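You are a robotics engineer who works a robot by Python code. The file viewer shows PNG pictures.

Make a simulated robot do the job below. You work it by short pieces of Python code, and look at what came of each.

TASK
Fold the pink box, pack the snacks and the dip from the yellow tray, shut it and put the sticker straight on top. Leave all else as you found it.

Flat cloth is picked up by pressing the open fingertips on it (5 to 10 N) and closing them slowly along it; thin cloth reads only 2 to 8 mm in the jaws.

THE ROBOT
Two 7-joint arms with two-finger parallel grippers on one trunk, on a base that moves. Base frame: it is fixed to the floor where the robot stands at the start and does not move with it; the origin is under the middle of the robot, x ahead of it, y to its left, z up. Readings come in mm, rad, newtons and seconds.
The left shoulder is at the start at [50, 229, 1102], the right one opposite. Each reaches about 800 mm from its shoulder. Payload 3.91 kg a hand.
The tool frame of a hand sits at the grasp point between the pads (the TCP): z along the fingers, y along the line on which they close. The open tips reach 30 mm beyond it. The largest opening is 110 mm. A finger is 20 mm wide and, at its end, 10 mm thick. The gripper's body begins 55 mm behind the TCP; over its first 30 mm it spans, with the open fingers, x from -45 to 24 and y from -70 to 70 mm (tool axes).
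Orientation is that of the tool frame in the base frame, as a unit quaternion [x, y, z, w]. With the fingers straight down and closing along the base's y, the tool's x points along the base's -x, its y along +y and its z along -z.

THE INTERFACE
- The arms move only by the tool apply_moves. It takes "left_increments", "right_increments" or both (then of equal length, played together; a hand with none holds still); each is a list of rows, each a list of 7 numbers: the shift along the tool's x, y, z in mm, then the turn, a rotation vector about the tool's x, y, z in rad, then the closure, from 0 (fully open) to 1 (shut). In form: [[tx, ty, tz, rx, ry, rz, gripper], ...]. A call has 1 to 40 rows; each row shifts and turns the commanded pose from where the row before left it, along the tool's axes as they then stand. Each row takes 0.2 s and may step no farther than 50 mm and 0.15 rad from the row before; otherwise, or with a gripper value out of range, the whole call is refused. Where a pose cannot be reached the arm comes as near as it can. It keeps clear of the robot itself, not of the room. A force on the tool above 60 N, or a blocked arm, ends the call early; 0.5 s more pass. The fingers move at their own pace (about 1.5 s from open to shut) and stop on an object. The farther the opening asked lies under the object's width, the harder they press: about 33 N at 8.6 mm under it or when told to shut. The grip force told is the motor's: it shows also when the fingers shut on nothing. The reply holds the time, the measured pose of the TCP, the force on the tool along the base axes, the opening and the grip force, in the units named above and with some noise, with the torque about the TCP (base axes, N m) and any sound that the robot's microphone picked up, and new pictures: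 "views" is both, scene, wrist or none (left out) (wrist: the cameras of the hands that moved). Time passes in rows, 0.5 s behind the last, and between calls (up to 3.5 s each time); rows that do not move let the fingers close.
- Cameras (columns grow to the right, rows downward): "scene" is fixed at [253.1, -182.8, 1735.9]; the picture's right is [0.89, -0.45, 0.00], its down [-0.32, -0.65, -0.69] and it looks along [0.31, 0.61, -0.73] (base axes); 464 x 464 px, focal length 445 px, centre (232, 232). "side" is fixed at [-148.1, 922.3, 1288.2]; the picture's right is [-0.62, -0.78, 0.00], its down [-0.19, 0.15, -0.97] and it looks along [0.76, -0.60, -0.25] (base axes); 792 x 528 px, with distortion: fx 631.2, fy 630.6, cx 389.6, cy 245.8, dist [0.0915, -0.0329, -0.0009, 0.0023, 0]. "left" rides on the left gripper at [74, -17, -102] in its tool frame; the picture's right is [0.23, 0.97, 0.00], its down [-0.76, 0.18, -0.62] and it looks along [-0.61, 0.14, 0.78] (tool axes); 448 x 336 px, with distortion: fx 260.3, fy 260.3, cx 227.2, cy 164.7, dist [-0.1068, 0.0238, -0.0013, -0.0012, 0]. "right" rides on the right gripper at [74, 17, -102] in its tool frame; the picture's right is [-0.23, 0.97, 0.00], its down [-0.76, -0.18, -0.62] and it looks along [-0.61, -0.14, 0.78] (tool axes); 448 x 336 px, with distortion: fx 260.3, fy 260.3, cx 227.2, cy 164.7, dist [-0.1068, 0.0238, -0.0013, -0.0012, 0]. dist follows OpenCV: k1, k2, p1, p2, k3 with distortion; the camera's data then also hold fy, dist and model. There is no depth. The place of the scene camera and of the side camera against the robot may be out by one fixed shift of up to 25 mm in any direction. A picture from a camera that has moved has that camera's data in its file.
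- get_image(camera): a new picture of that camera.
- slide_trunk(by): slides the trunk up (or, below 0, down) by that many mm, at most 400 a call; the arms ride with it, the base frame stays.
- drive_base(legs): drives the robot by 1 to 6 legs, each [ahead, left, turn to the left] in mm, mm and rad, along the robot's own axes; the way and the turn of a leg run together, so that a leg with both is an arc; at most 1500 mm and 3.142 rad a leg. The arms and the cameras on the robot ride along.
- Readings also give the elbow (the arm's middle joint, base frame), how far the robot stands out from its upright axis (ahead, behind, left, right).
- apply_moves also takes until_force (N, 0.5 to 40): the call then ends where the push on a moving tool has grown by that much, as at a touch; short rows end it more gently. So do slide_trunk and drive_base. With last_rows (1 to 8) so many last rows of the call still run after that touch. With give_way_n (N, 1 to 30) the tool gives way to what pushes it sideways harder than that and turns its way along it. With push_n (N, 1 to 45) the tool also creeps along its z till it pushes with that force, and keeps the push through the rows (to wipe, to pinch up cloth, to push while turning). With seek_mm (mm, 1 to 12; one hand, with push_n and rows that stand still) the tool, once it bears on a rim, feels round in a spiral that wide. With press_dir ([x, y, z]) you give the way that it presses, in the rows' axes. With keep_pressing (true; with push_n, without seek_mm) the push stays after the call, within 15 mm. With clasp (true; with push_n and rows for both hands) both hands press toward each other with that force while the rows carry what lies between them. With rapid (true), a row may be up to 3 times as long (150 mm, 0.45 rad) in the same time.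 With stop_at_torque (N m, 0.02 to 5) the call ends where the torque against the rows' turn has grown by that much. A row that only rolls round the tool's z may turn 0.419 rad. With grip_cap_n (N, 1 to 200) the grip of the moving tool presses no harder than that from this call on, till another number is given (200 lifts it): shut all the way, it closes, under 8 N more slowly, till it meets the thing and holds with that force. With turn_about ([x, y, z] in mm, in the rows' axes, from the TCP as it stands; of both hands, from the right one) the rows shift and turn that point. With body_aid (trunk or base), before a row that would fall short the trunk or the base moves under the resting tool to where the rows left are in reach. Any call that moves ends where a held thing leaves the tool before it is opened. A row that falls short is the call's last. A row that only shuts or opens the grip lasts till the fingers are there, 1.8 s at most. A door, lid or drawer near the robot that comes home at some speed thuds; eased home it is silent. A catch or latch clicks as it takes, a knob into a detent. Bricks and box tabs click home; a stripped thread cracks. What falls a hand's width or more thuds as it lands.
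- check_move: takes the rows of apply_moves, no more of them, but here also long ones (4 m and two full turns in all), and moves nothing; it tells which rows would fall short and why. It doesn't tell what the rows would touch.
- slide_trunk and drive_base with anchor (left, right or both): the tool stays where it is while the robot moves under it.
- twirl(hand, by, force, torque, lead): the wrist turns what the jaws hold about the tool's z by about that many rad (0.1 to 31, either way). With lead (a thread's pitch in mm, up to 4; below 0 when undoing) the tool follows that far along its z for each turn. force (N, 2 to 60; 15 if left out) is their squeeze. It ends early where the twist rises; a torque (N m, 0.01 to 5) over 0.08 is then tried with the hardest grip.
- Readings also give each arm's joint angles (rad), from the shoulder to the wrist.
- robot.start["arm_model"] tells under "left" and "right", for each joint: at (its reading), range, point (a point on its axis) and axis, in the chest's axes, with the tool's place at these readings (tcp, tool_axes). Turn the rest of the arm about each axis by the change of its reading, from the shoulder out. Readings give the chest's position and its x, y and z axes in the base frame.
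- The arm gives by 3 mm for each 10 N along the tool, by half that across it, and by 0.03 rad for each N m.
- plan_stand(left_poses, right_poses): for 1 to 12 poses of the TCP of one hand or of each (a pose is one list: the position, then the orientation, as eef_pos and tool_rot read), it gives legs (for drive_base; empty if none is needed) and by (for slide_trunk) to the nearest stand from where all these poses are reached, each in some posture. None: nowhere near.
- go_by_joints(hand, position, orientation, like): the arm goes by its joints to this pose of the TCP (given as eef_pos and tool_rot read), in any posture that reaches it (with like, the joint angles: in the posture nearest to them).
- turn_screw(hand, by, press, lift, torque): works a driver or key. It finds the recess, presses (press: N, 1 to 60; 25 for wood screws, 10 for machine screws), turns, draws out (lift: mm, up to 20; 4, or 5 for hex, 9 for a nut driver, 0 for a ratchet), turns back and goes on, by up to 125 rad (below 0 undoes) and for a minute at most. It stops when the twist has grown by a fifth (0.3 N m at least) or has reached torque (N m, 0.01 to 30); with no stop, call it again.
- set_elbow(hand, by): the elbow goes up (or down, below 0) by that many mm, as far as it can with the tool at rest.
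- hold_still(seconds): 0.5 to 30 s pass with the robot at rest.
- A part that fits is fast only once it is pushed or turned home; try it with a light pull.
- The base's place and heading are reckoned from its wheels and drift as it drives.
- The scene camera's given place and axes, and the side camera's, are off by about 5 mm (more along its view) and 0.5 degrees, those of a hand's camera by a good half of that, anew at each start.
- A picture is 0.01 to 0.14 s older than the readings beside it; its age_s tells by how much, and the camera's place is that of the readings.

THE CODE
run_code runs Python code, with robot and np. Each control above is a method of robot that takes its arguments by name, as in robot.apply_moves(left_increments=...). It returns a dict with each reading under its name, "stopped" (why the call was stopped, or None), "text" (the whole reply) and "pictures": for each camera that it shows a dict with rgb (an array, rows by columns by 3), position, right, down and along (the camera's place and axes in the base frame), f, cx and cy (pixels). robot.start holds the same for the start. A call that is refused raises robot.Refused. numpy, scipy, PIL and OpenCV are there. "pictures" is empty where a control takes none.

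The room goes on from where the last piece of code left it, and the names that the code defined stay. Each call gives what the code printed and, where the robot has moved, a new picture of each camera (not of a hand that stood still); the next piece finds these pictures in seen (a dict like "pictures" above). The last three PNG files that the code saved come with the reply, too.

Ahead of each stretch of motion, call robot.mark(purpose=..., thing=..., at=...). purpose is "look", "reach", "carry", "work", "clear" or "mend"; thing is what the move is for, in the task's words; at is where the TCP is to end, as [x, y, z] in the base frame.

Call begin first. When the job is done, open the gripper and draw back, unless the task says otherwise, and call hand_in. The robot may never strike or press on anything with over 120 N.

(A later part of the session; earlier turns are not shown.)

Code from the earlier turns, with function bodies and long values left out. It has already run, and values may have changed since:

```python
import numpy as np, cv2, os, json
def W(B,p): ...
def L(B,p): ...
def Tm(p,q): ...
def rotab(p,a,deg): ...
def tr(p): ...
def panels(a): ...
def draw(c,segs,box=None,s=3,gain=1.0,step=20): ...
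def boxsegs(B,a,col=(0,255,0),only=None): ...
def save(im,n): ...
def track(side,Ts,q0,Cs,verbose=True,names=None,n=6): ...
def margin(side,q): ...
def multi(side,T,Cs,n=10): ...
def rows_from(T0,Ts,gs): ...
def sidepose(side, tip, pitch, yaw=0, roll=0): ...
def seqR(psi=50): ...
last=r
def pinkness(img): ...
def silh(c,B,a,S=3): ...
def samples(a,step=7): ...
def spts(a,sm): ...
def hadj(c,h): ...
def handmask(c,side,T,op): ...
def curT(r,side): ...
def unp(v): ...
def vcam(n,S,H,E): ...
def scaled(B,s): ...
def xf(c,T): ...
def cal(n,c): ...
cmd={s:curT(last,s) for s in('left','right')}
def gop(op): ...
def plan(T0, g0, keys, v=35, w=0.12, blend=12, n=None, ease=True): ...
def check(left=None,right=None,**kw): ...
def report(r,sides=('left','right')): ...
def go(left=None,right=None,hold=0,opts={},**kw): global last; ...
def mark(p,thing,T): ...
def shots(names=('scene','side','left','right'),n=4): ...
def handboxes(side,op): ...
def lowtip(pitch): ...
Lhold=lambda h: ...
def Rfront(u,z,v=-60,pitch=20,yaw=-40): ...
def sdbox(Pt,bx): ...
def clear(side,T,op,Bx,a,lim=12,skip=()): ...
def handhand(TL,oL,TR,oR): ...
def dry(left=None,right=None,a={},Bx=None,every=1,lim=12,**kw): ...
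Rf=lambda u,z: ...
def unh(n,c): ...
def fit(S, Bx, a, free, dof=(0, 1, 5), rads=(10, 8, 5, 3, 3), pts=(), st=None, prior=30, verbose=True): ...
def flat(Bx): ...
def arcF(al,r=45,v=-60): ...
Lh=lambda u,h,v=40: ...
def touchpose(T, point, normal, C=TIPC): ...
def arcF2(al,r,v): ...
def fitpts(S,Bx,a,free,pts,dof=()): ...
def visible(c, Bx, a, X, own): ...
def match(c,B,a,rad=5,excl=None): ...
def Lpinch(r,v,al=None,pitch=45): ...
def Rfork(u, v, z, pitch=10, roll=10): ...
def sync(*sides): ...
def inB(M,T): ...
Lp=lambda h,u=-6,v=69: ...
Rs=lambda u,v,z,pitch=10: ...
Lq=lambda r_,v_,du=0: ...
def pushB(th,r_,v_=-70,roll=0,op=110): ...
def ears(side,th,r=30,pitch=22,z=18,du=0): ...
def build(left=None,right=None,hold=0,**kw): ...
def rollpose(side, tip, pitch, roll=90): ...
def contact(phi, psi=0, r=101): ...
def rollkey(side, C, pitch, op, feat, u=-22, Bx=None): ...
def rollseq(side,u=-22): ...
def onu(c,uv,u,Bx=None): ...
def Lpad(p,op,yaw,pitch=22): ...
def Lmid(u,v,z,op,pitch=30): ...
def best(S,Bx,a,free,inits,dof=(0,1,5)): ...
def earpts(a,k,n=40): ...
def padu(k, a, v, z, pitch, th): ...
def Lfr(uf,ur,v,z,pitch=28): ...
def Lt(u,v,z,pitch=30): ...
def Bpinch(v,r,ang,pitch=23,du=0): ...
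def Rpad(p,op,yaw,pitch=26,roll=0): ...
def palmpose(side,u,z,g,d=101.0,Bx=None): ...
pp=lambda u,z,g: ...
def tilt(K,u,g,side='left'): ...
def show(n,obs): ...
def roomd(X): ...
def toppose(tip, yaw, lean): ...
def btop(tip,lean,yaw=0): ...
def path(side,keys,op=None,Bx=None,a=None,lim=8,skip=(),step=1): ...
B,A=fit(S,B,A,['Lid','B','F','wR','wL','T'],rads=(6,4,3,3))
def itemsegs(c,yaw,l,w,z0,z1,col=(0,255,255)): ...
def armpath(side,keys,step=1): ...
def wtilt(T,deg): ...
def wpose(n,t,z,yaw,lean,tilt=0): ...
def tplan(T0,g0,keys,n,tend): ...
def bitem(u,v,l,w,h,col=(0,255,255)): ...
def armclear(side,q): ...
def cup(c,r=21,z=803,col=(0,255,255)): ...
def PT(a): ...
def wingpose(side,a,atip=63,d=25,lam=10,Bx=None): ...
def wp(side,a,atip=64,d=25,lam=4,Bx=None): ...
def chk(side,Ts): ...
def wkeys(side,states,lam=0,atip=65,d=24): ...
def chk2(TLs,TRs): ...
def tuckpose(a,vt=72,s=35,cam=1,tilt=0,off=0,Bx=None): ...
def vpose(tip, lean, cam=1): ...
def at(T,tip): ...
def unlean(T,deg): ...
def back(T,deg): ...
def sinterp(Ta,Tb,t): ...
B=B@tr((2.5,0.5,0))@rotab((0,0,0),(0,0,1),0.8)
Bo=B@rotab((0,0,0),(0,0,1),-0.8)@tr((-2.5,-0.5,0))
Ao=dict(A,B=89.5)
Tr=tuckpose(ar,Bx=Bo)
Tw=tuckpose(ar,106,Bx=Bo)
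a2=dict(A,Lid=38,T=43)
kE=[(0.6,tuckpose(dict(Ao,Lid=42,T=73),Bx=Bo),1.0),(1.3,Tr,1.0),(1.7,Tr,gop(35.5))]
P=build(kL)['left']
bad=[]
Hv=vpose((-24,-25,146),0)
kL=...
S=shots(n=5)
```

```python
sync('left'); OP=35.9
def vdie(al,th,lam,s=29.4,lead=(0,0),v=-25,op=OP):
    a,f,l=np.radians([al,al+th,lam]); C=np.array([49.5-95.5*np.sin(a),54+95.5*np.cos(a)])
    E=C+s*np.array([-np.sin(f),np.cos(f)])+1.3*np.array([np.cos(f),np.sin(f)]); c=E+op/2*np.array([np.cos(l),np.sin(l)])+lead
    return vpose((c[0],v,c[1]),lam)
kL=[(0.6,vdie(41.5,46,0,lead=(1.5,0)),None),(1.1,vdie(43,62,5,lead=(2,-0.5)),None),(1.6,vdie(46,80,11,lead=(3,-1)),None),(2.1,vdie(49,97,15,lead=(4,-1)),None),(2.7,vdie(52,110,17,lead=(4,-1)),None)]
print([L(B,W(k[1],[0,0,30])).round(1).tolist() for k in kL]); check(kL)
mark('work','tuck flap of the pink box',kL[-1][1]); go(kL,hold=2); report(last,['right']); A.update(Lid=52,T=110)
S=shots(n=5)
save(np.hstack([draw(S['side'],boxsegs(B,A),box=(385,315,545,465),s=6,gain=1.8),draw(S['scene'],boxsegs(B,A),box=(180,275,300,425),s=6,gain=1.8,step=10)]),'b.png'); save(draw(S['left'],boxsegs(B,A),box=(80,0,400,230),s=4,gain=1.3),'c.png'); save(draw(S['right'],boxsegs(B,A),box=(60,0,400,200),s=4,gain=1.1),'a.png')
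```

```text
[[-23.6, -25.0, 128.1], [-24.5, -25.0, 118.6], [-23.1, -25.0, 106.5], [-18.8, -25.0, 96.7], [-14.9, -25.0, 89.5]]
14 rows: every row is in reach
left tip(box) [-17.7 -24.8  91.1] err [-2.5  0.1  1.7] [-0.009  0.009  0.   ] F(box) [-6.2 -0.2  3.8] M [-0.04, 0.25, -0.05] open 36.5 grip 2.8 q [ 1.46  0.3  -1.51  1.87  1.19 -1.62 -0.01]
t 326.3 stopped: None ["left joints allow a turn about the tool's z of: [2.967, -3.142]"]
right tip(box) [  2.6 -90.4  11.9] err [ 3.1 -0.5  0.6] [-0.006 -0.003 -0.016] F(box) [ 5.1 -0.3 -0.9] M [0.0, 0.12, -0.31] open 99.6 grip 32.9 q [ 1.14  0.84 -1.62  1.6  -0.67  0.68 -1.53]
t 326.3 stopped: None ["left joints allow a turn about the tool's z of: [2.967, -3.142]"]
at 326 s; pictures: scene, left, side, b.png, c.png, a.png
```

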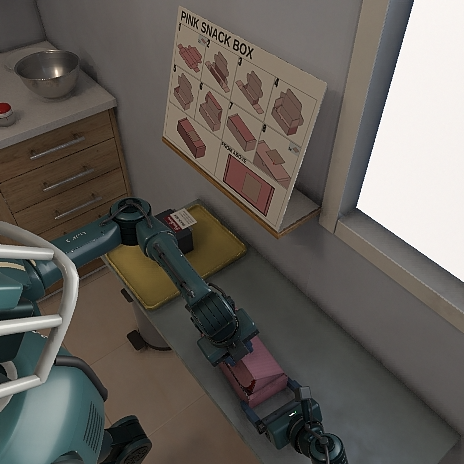

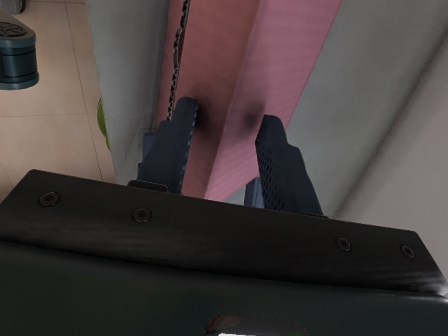

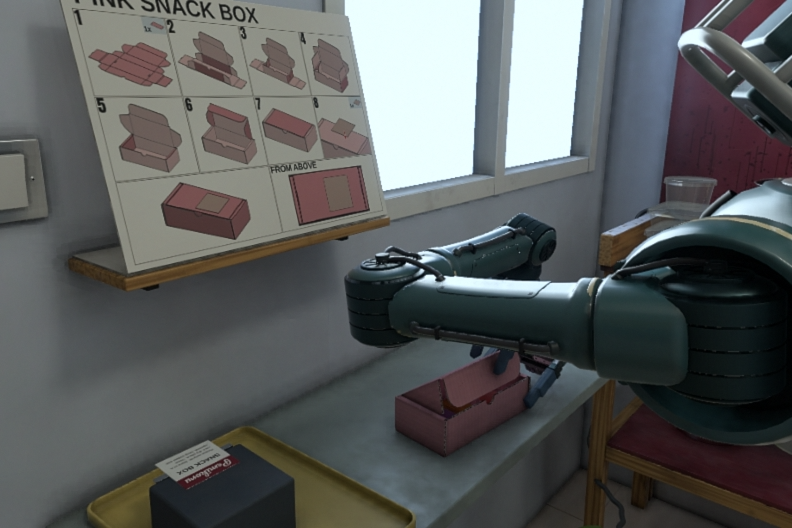

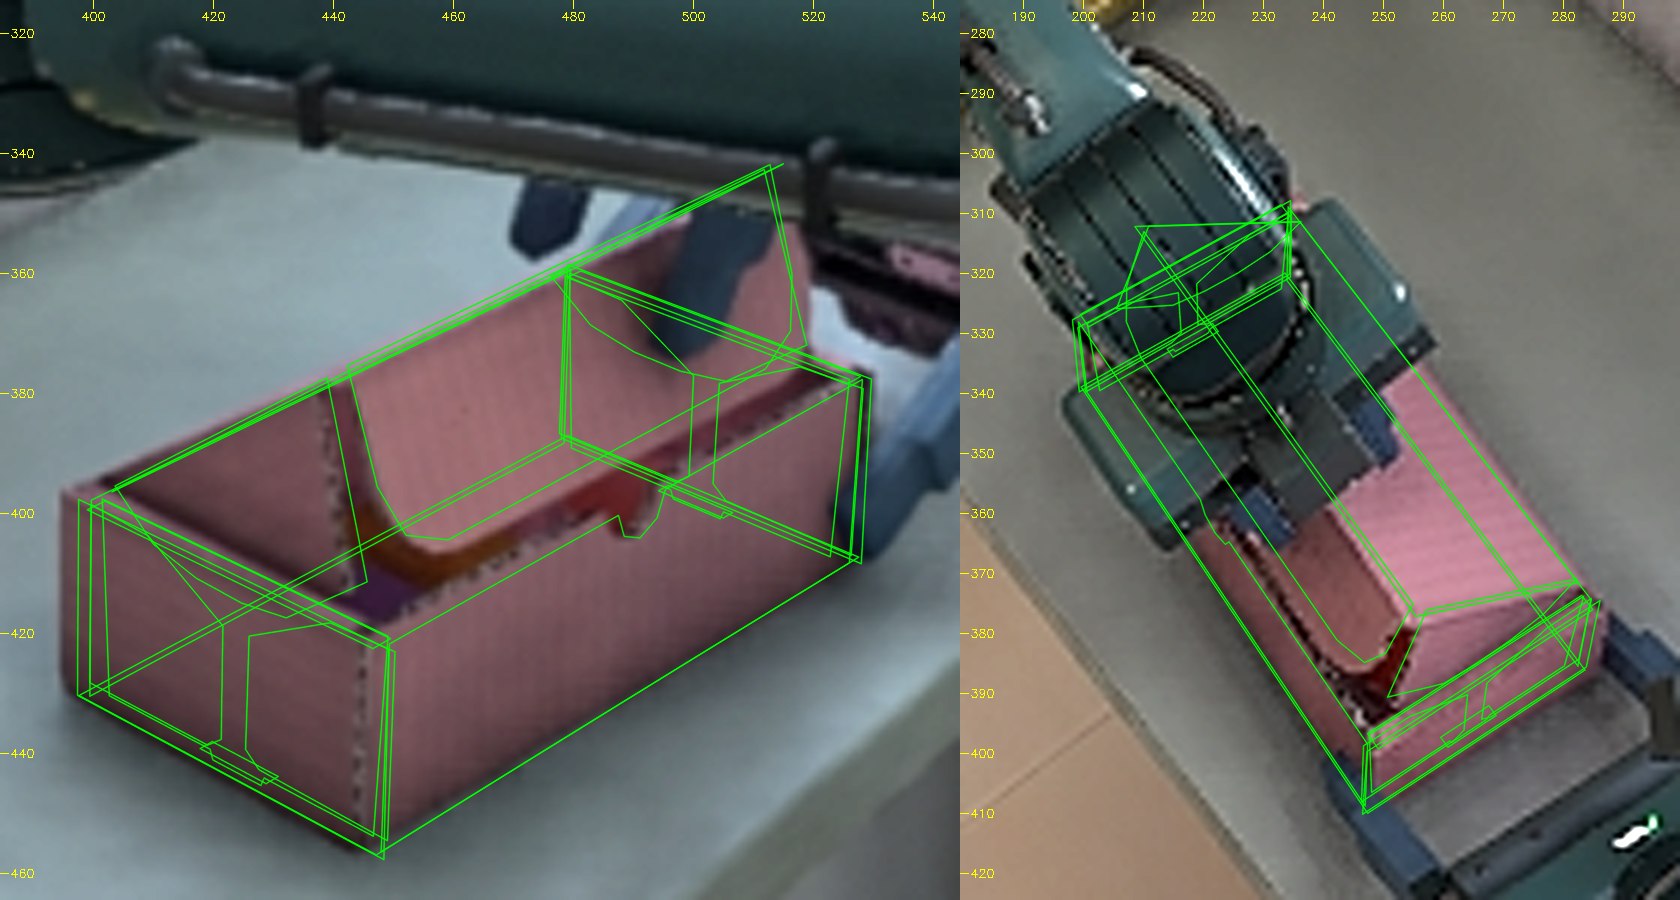

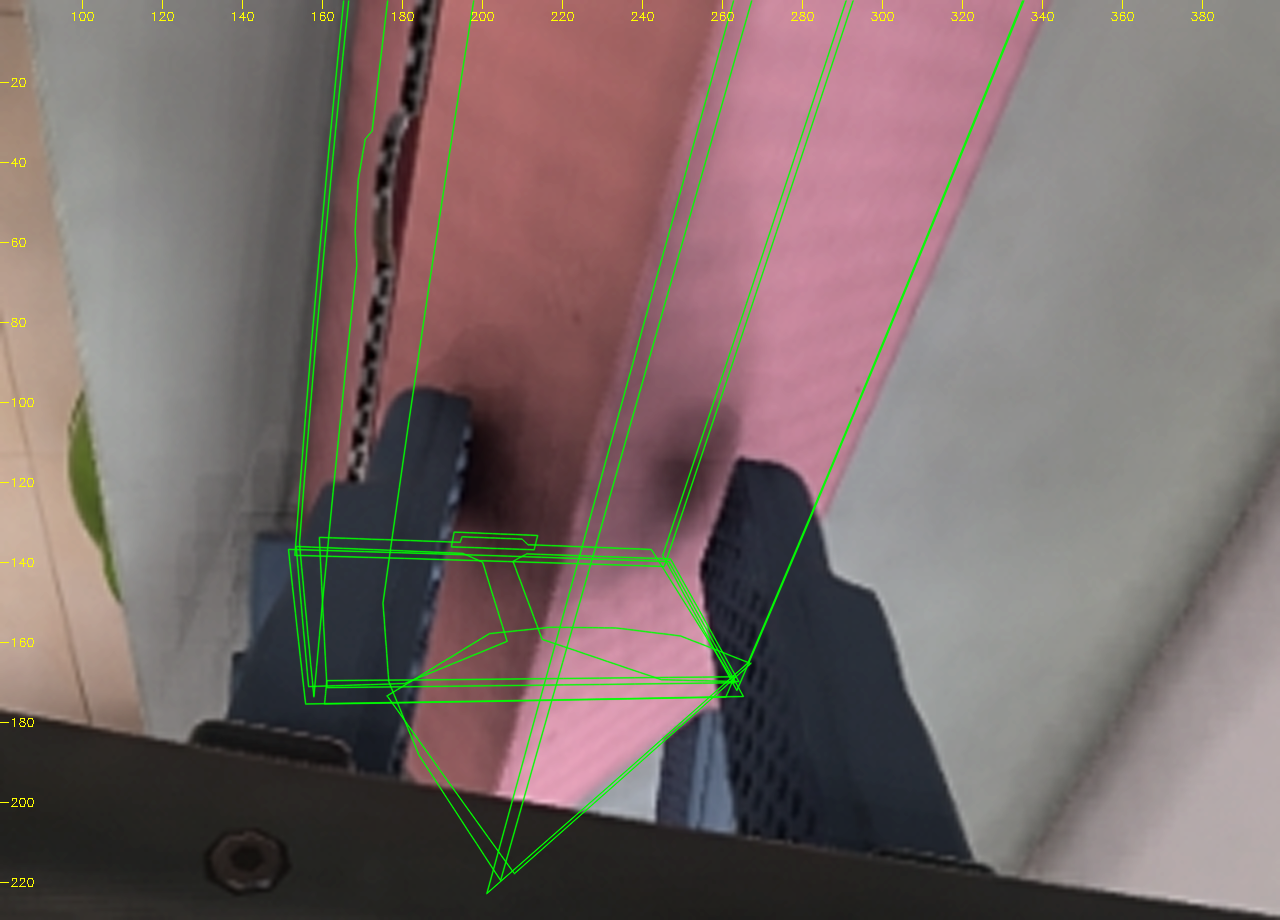

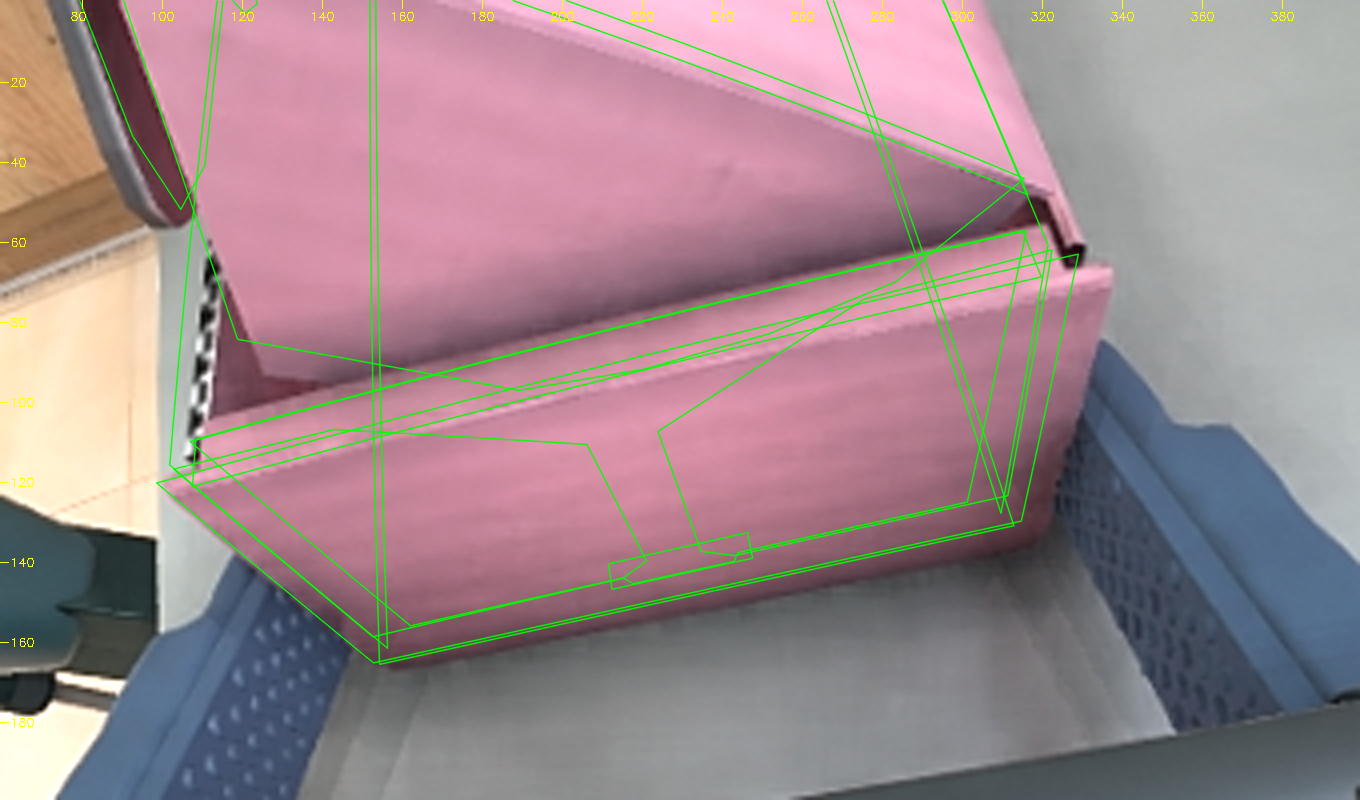

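```python
Bq,Aq=fit(S,B@tr((3.5,0,0))@rotab((0,0,0),(0,0,1),-1),dict(A,Lid=55,T=104,F=90),['Lid','T'],rads=(4,3,2,2))
Pn=panels(Aq); print(Pn['T'].round(1),Pn['F'][1].round(1)); print(np.hypot(Pn['T'][3][0]-49.5,Pn['T'][3][2]-54))
save(np.hstack([draw(S['side'],boxsegs(Bq,Aq),box=(385,335,545,465),s=6,gain=1.8),draw(S['right'],boxsegs(Bq,Aq),box=(60,0,190,130),s=6,gain=1.1)]),'b.png'); save(draw(S['left'],boxsegs(Bq,Aq),box=(130,0,350,200),s=5,gain=1.3),'c.png')
TL=curT(last,'left'); print(L(Bq,W(TL,[[0,-18.2,30],[0,18.2,30]])).round(1))
```

```text
pose vs start [ 6.2 33.3  0. ] [ 0.   0.  -1.1] {'Lid': (53.3, 0.2), 'T': (107.6, 0.4)} {'scene': (46, 0.37), 'side': (73, 0.48), 'left': (45, 0.67), 'right': (36, 0.44)} []
[[-26.1 -88.  110.7]
 [-35.9 -87.   82.4]
 [-40.5 -81.   69.2]
 [-42.5 -67.   63.5]
 [-42.5  67.   63.5]
 [-40.5  81.   69.2]
 [-35.9  87.   82.4]
 [-26.1  88.  110.7]] [ -48.5 -100.    54. ]
92.45497449643874
[[-38.5 -23.2  85.9]
 [ -3.6 -21.9  96.2]]
at 326 s; pictures: b.png, c.png
```

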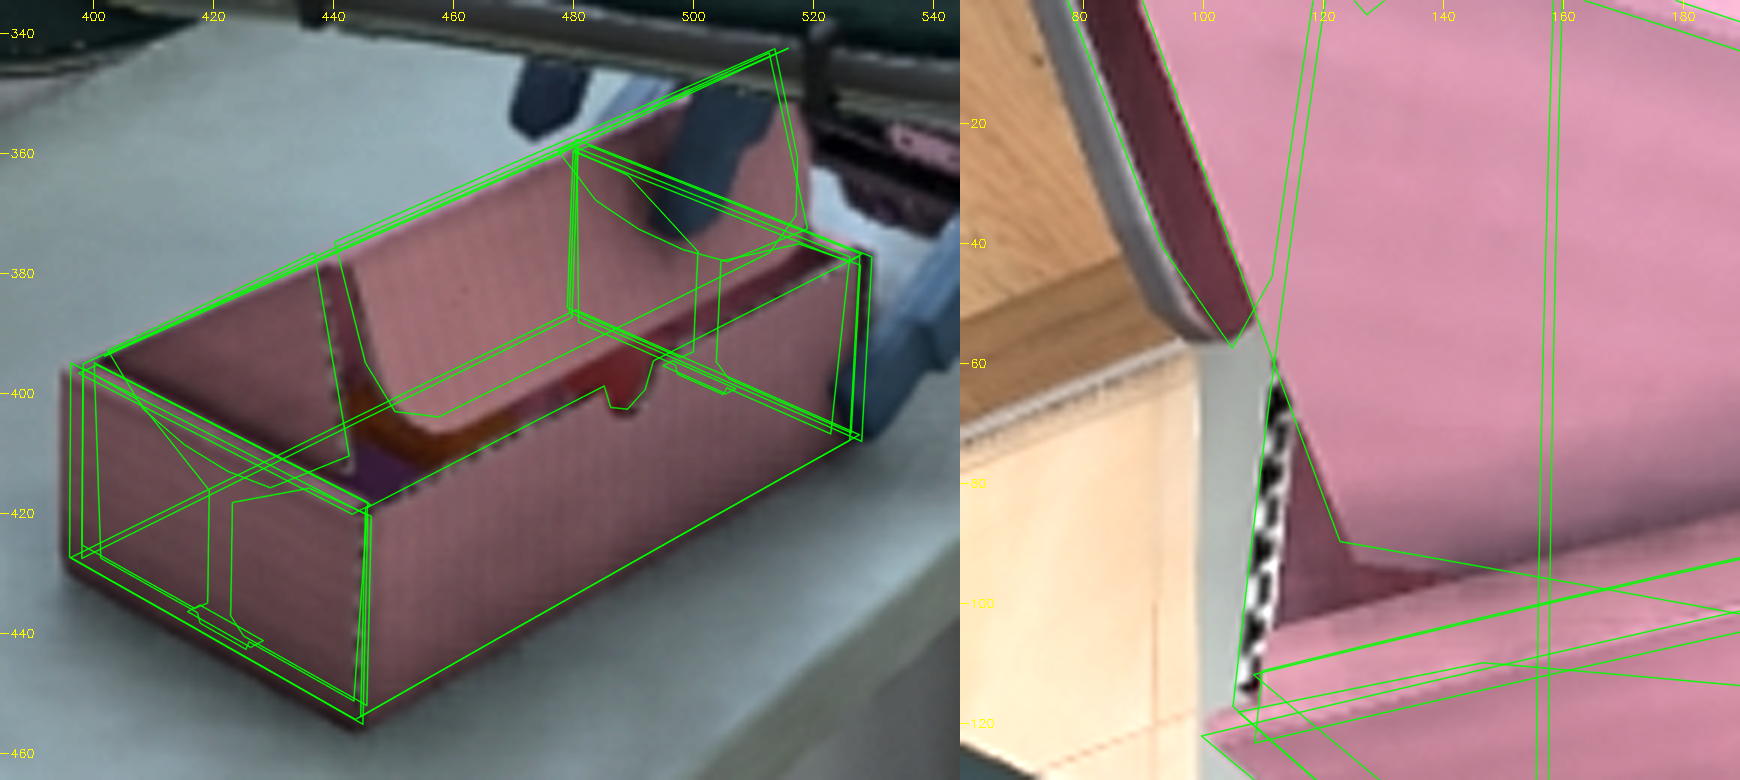

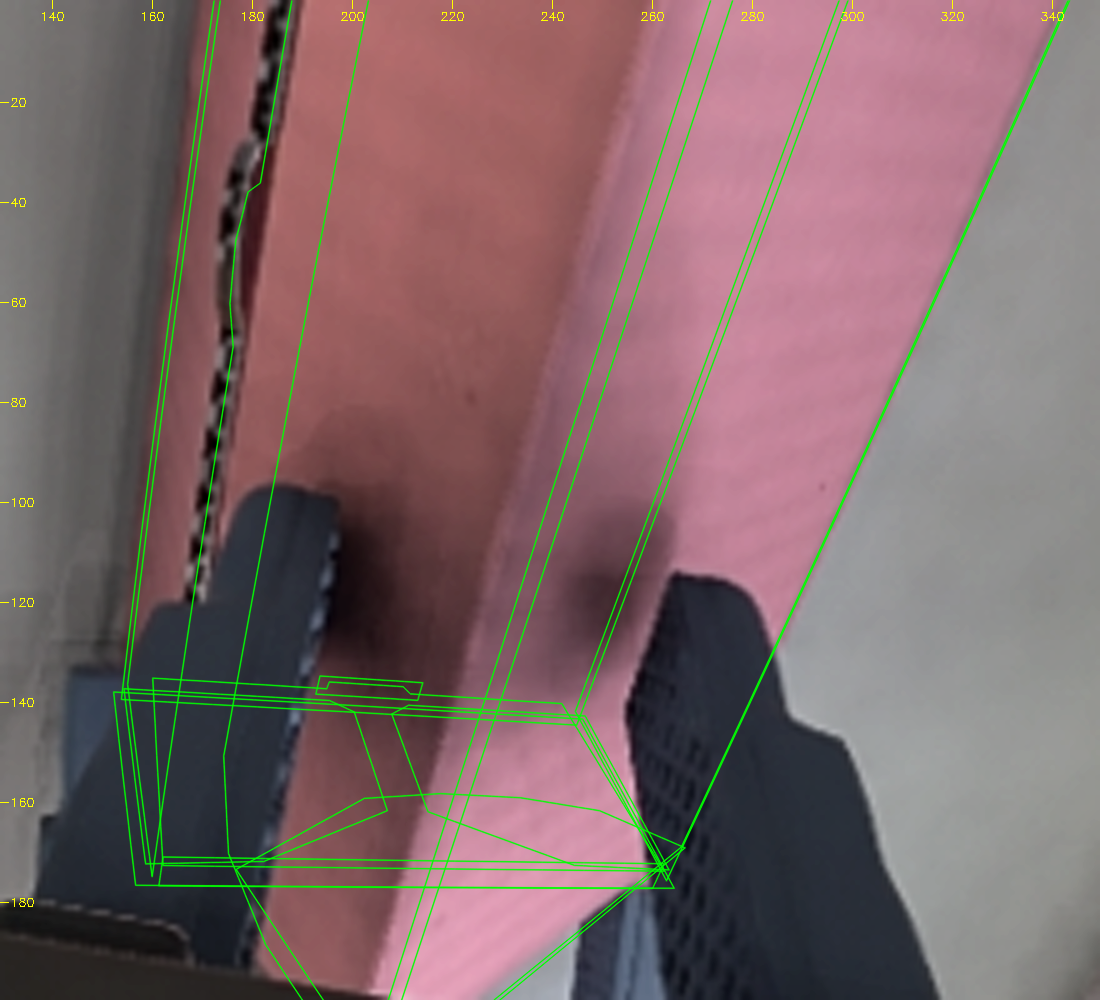

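```python
B=Bq@tr((-0.7,0,0)); A.update(Lid=55,T=111,F=90)
go([(0.5,inB(tr((1.2,0,-1.8)),cmd['left']),gop(28.5))],hold=2); report(last,['right'])
S=shots(('left','right','side'),n=5)
save(np.hstack([draw(S['side'],boxsegs(B,A),box=(385,335,545,465),s=6,gain=1.8),draw(S['right'],[],box=(60,0,190,130),s=6,gain=1.1)]),'b.png'); save(draw(S['left'],boxsegs(B,A,only=('T','F')),box=(130,0,350,200),s=5,gain=1.3),'c.png')
```

```text
left tip(box) [-19.3 -22.8  89. ] err [-2.9 -0.2  1.4] [-0.006  0.002 -0.003] F(box) [-6.3  0.1  3.4] M [-0.04, 0.23, -0.07] open 29.4 grip 3.0 q [ 1.46  0.3  -1.52  1.87  1.18 -1.61 -0.01]
t 327.4 stopped: None ["left joints allow a turn about the tool's z of: [2.967, -3.142]"]
right tip(box) [  2.7 -87.2  12. ] err [ 3.4 -0.3  0.6] [-0.003 -0.004 -0.019] F(box) [5.7 1.1 0.6] M [0.08, 0.1, -0.43] open 99.6 grip 32.7 q [ 1.14  0.84 -1.62  1.6  -0.67  0.68 -1.53]
t 327.4 stopped: None ["left joints allow a turn about the tool's z of: [2.967, -3.142]"]
at 327 s; pictures: scene, left, side, b.png, c.png
```

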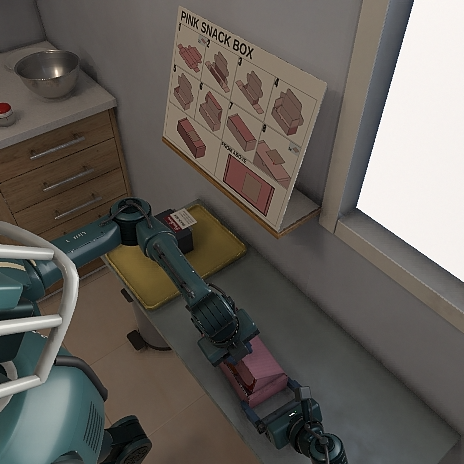

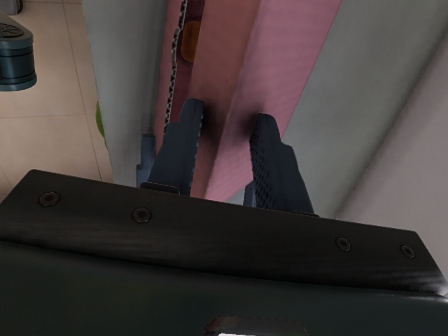

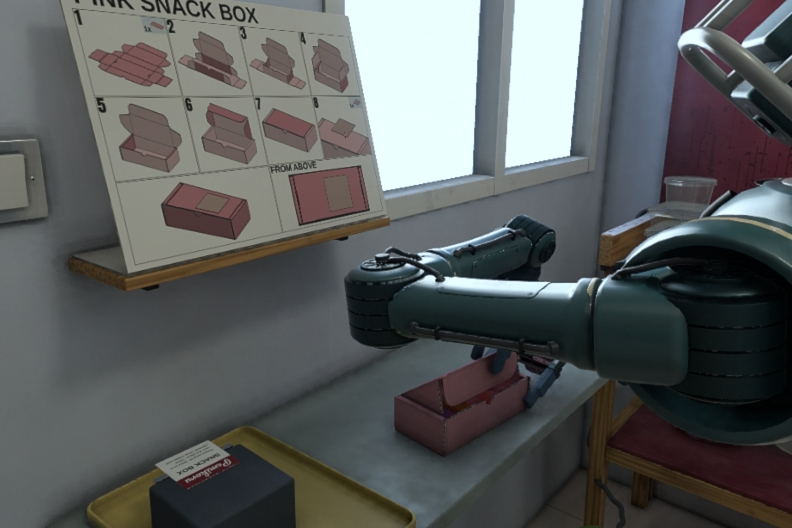

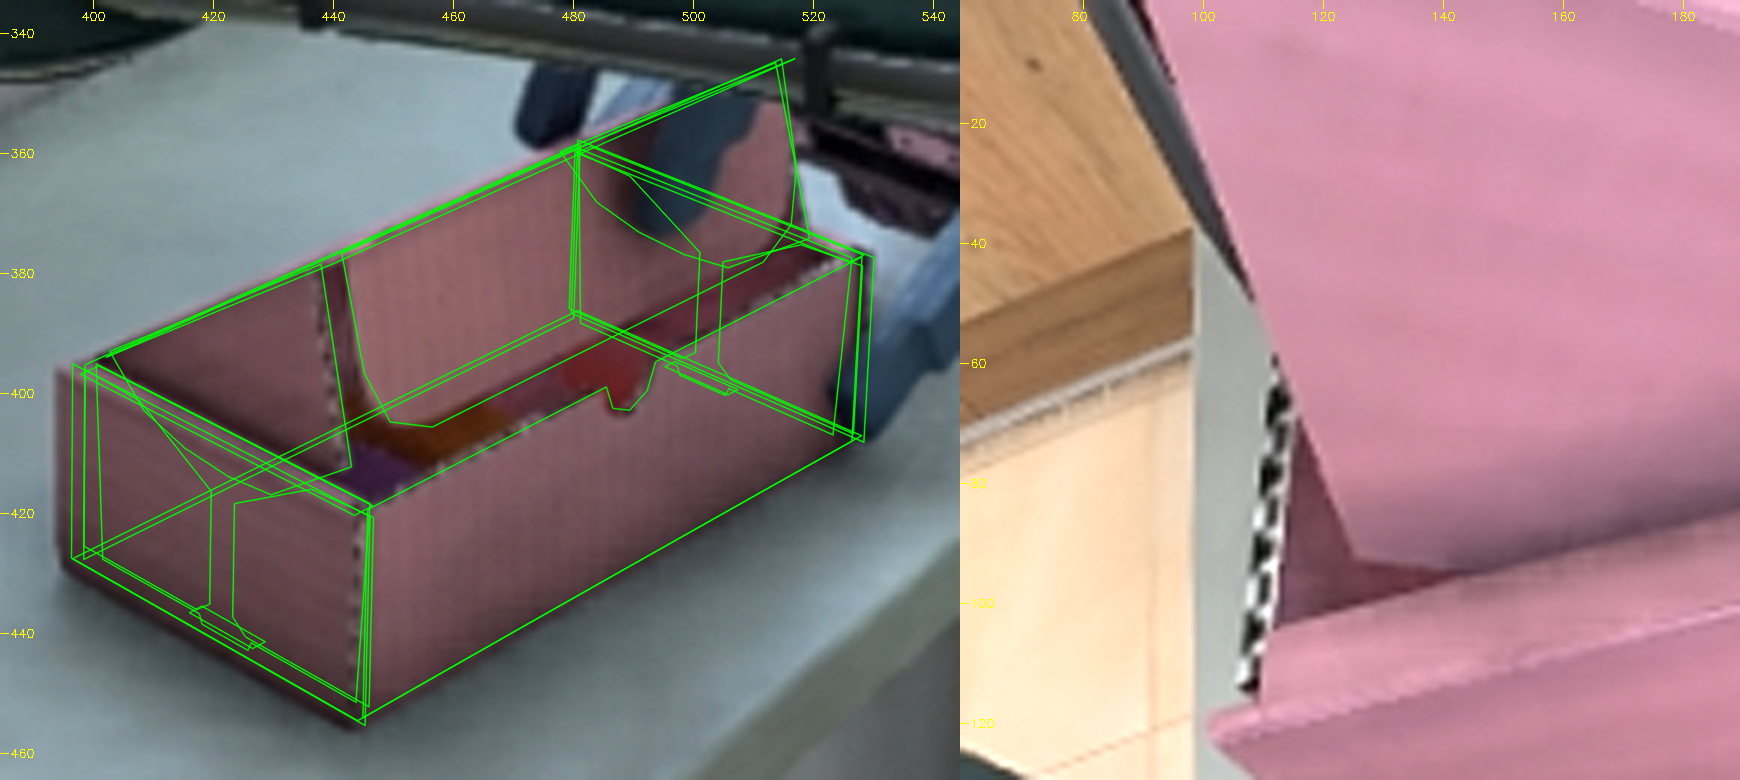

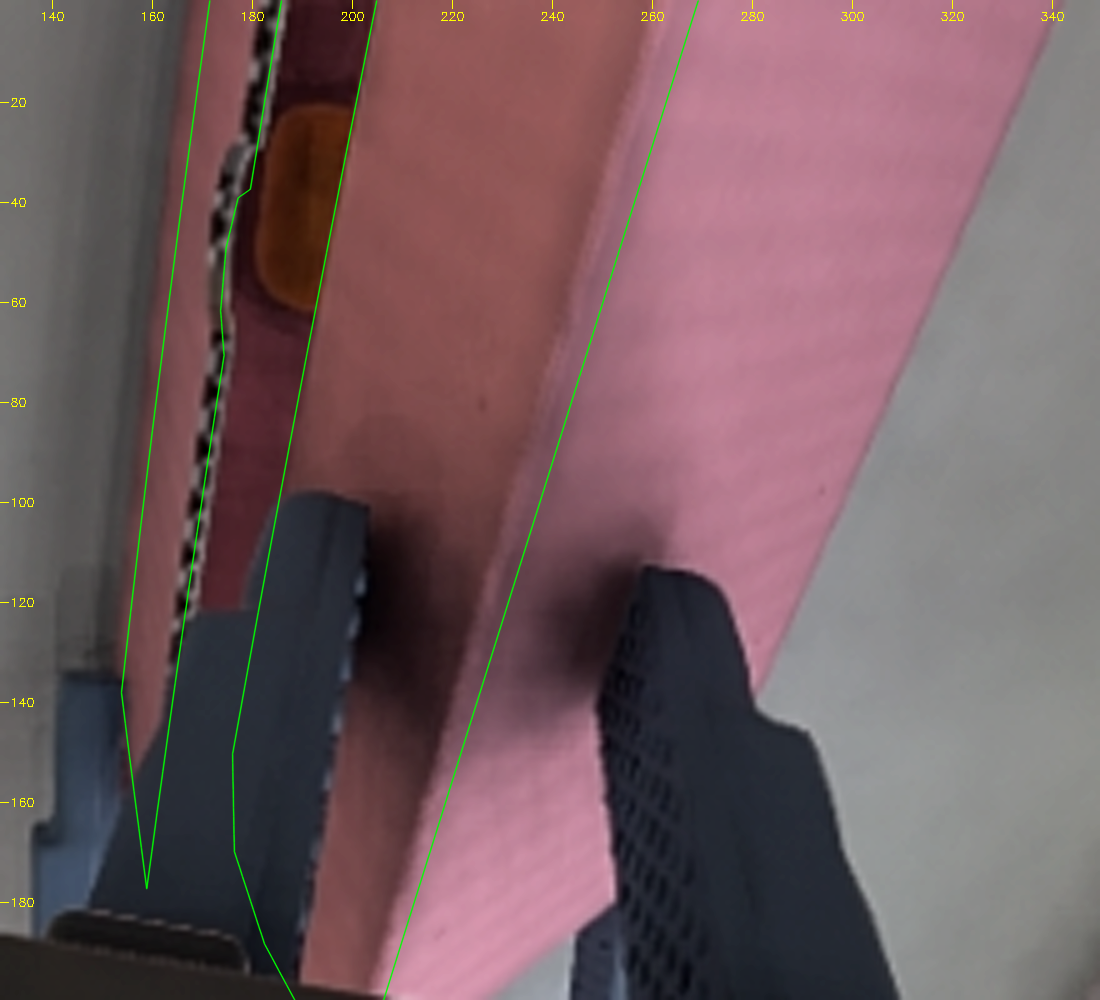

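```python
def rear(al,lam,op,du=0,dz=0,a=67.3):
    x,l=np.radians([al,lam]); E=np.array([49.5,54])+a*np.array([-np.sin(x),np.cos(x)])+1.3*np.array([np.cos(x),np.sin(x)])
    c=E-op/2*np.array([np.cos(l),np.sin(l)])+[du,dz]; return vpose((c[0],-22.7,c[1]),lam)
print(L(B,W(cmd['left'],[0,0,30])),L(B,W(rear(54.5,17,29.4,2.9,-1.4),[0,0,30])))
kL=[(0.6,rear(62,22,29.4,2.2,-1.8),None),(1.2,rear(69.5,22,29.4,1.2,-2),None)]
mark('work','lid of the pink box',rear(91,-6,38)); go(kL,hold=2); report(last,['right']); A.update(Lid=69.5,T=110)
S=shots(('left','right','side'),n=4)
save(np.hstack([draw(S['side'],boxsegs(B,A,only=('T','Lid')),box=(385,335,545,465),s=6,gain=1.8),draw(S['right'],[],box=(60,0,190,130),s=6,gain=1.1)]),'b.png'); save(draw(S['left'],boxsegs(B,A,only=('T','F')),box=(130,0,350,200),s=4,gain=1.3),'c.png')
```

```text
[-16.3429184  -22.61796612  87.68440351] [-15.69274046 -22.7         88.44179503]
left tip(box) [-25.4 -23.4  74. ] err [-0.1 -0.4  2.7] [-0.009 -0.01   0.001] F(box) [-3.4 -1.   5.5] M [-0.01, -0.09, 0.0] open 30.2 grip 6.4 q [ 1.43  0.32 -1.58  1.96  1.04 -1.59  0.05]
t 329.1 stopped: None ["left joints allow a turn about the tool's z of: [3.142, -3.316]"]
right tip(box) [  2.3 -87.3  11.9] err [ 3.  -0.4  0.6] [-0.004 -0.004 -0.023] F(box) [3.8 1.2 0. ] M [0.01, 0.08, -0.48] open 99.6 grip 32.8 q [ 1.14  0.84 -1.62  1.61 -0.67  0.67 -1.53]
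t 329.1 stopped: None ["left joints allow a turn about the tool's z of: [3.142, -3.316]"]
at 329 s; pictures: scene, left, side, b.png, c.png
```

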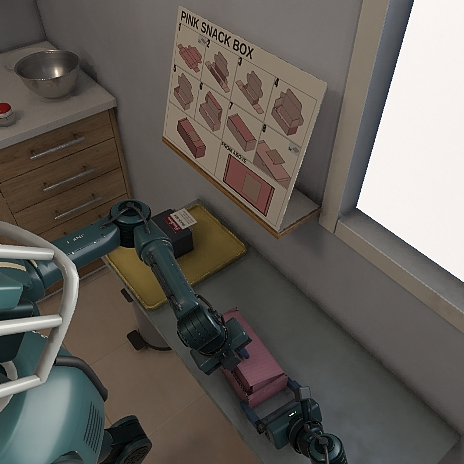

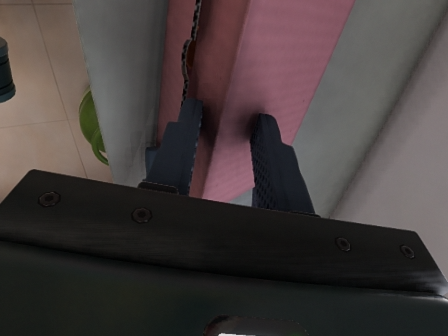

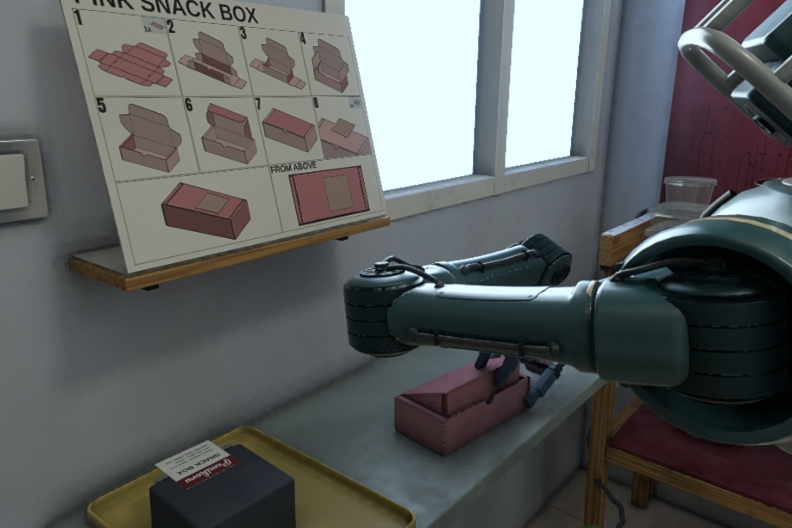

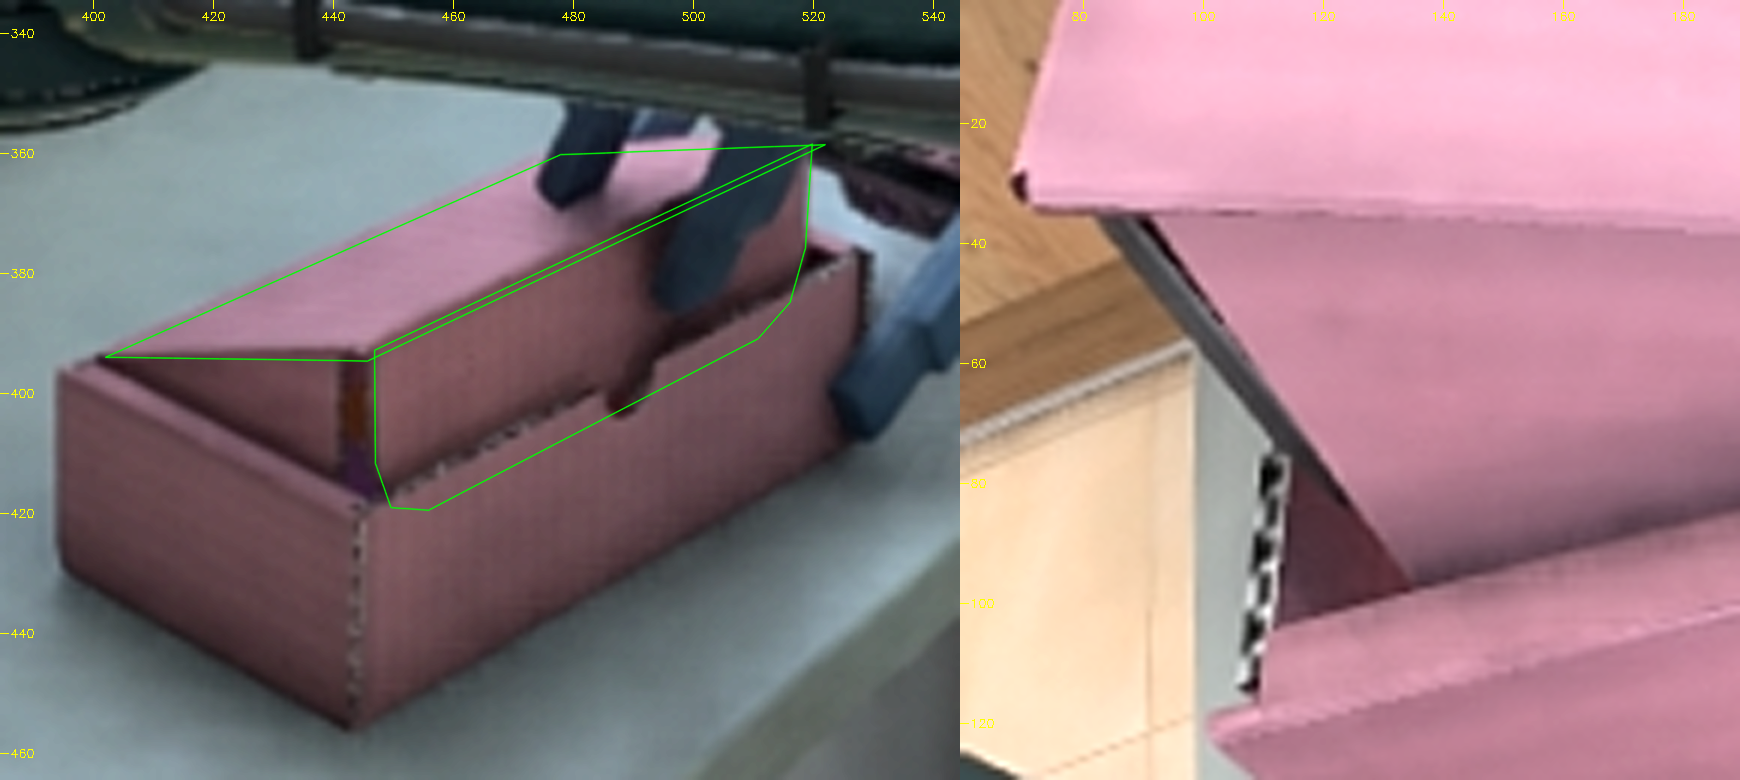

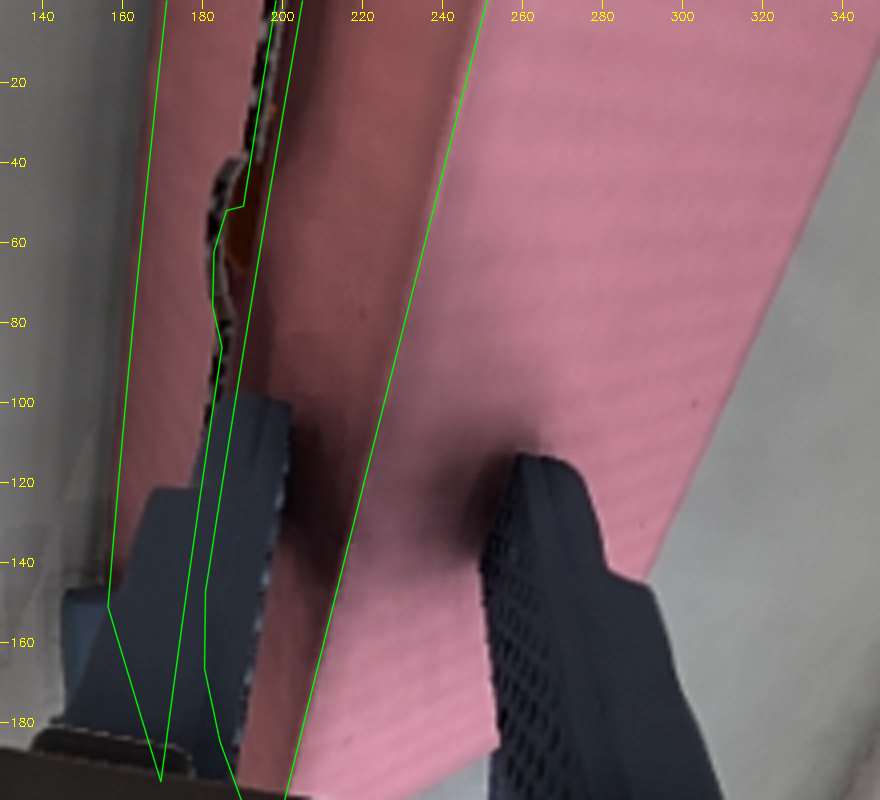

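```python
kL=[(0.5,rear(72,11,38,-0.5,-2),gop(38)),(1.0,rear(78,0,38,-2,-2),None),(1.6,rear(87,-7,38,-3,-2),None)]
go(kL,hold=2); report(last,['right'])
go([(0.8,rear(92.5,-7,38,-3,-4.5),None)],hold=2,opts=dict(until_force=9)); report(last,['right']); A.update(Lid=90,T=90)
print(L(B,W(curT(last,'left'),[[0,-19,30],[0,19,30]])).round(1))
S=shots(n=4)
save(np.hstack([draw(S['side'],[],box=(385,335,545,465),s=6,gain=1.8),draw(S['scene'],[],box=(180,290,300,420),s=6,gain=1.8)]),'b.png'); save(draw(S['right'],boxsegs(B,A,only=('Lid',)),box=(60,0,400,200),s=4,gain=1.0),'c.png')
```

```text
left tip(box) [-37.3 -21.9  64.4] err [1.7 1.1 5.3] [-0.006 -0.015  0.006] F(box) [ 3.4  1.3 11.4] M [0.08, -0.28, -0.04] open 38.4 grip 0.9 q [ 1.37  0.26 -1.44  1.6   1.49 -1.67 -0.25]
t 331.2 stopped: None ["left joints allow a turn about the tool's z of: [2.618, -3.316]"]
right tip(box) [ -1.  -85.9  13.1] err [0.1 0.8 1.7] [-0.004 -0.004 -0.001] F(box) [-1.5 -0.1 -0.1] M [0.0, 0.15, 0.16] open 99.9 grip 33.2 q [ 1.14  0.84 -1.62  1.6  -0.67  0.69 -1.54]
t 331.2 stopped: None ["left joints allow a turn about the tool's z of: [2.618, -3.316]"]
left tip(box) [-36.7 -21.8  58.5] err [0. 0. 0.] [0. 0. 0.] F(box) [ 0.7 -0.6  0.1] M [0.02, 0.02, -0.02] open 38.2 grip 0.1 q [ 1.37  0.26 -1.45  1.6   1.48 -1.67 -0.25]
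t 332.6 stopped: stopped in row 4 (left hand): the force on the tool changed by as much as was asked; the commanded pose now lies on the row's line, as far along as the tool got ["left joints allow a turn about the tool's z of: [2.618, -3.316]", "stopped in row 4 (left hand): the force on the tool changed by as much as was asked; the commanded pose now lies on the row's line, as far along as the tool got"]
right tip(box) [ -0.8 -86.1  13.2] err [0.4 0.6 1.8] [-0.004 -0.004 -0.001] F(box) [-1.4  0.7  1.1] M [-0.01, 0.0, 0.05] open 100.0 grip 33.4 q [ 1.14  0.84 -1.62  1.6  -0.67  0.69 -1.54]
t 332.6 stopped: stopped in row 4 (left hand): the force on the tool changed by as much as was asked; the commanded pose now lies on the row's line, as far along as the tool got ["left joints allow a turn about the tool's z of: [2.618, -3.316]", "stopped in row 4 (left hand): the force on the tool changed by as much as was asked; the commanded pose now lies on the row's line, as far along as the tool got"]
[[-55.6 -21.9  60.7]
 [-17.8 -21.7  56.4]]
at 333 s; pictures: scene, left, side, b.png, c.png
```

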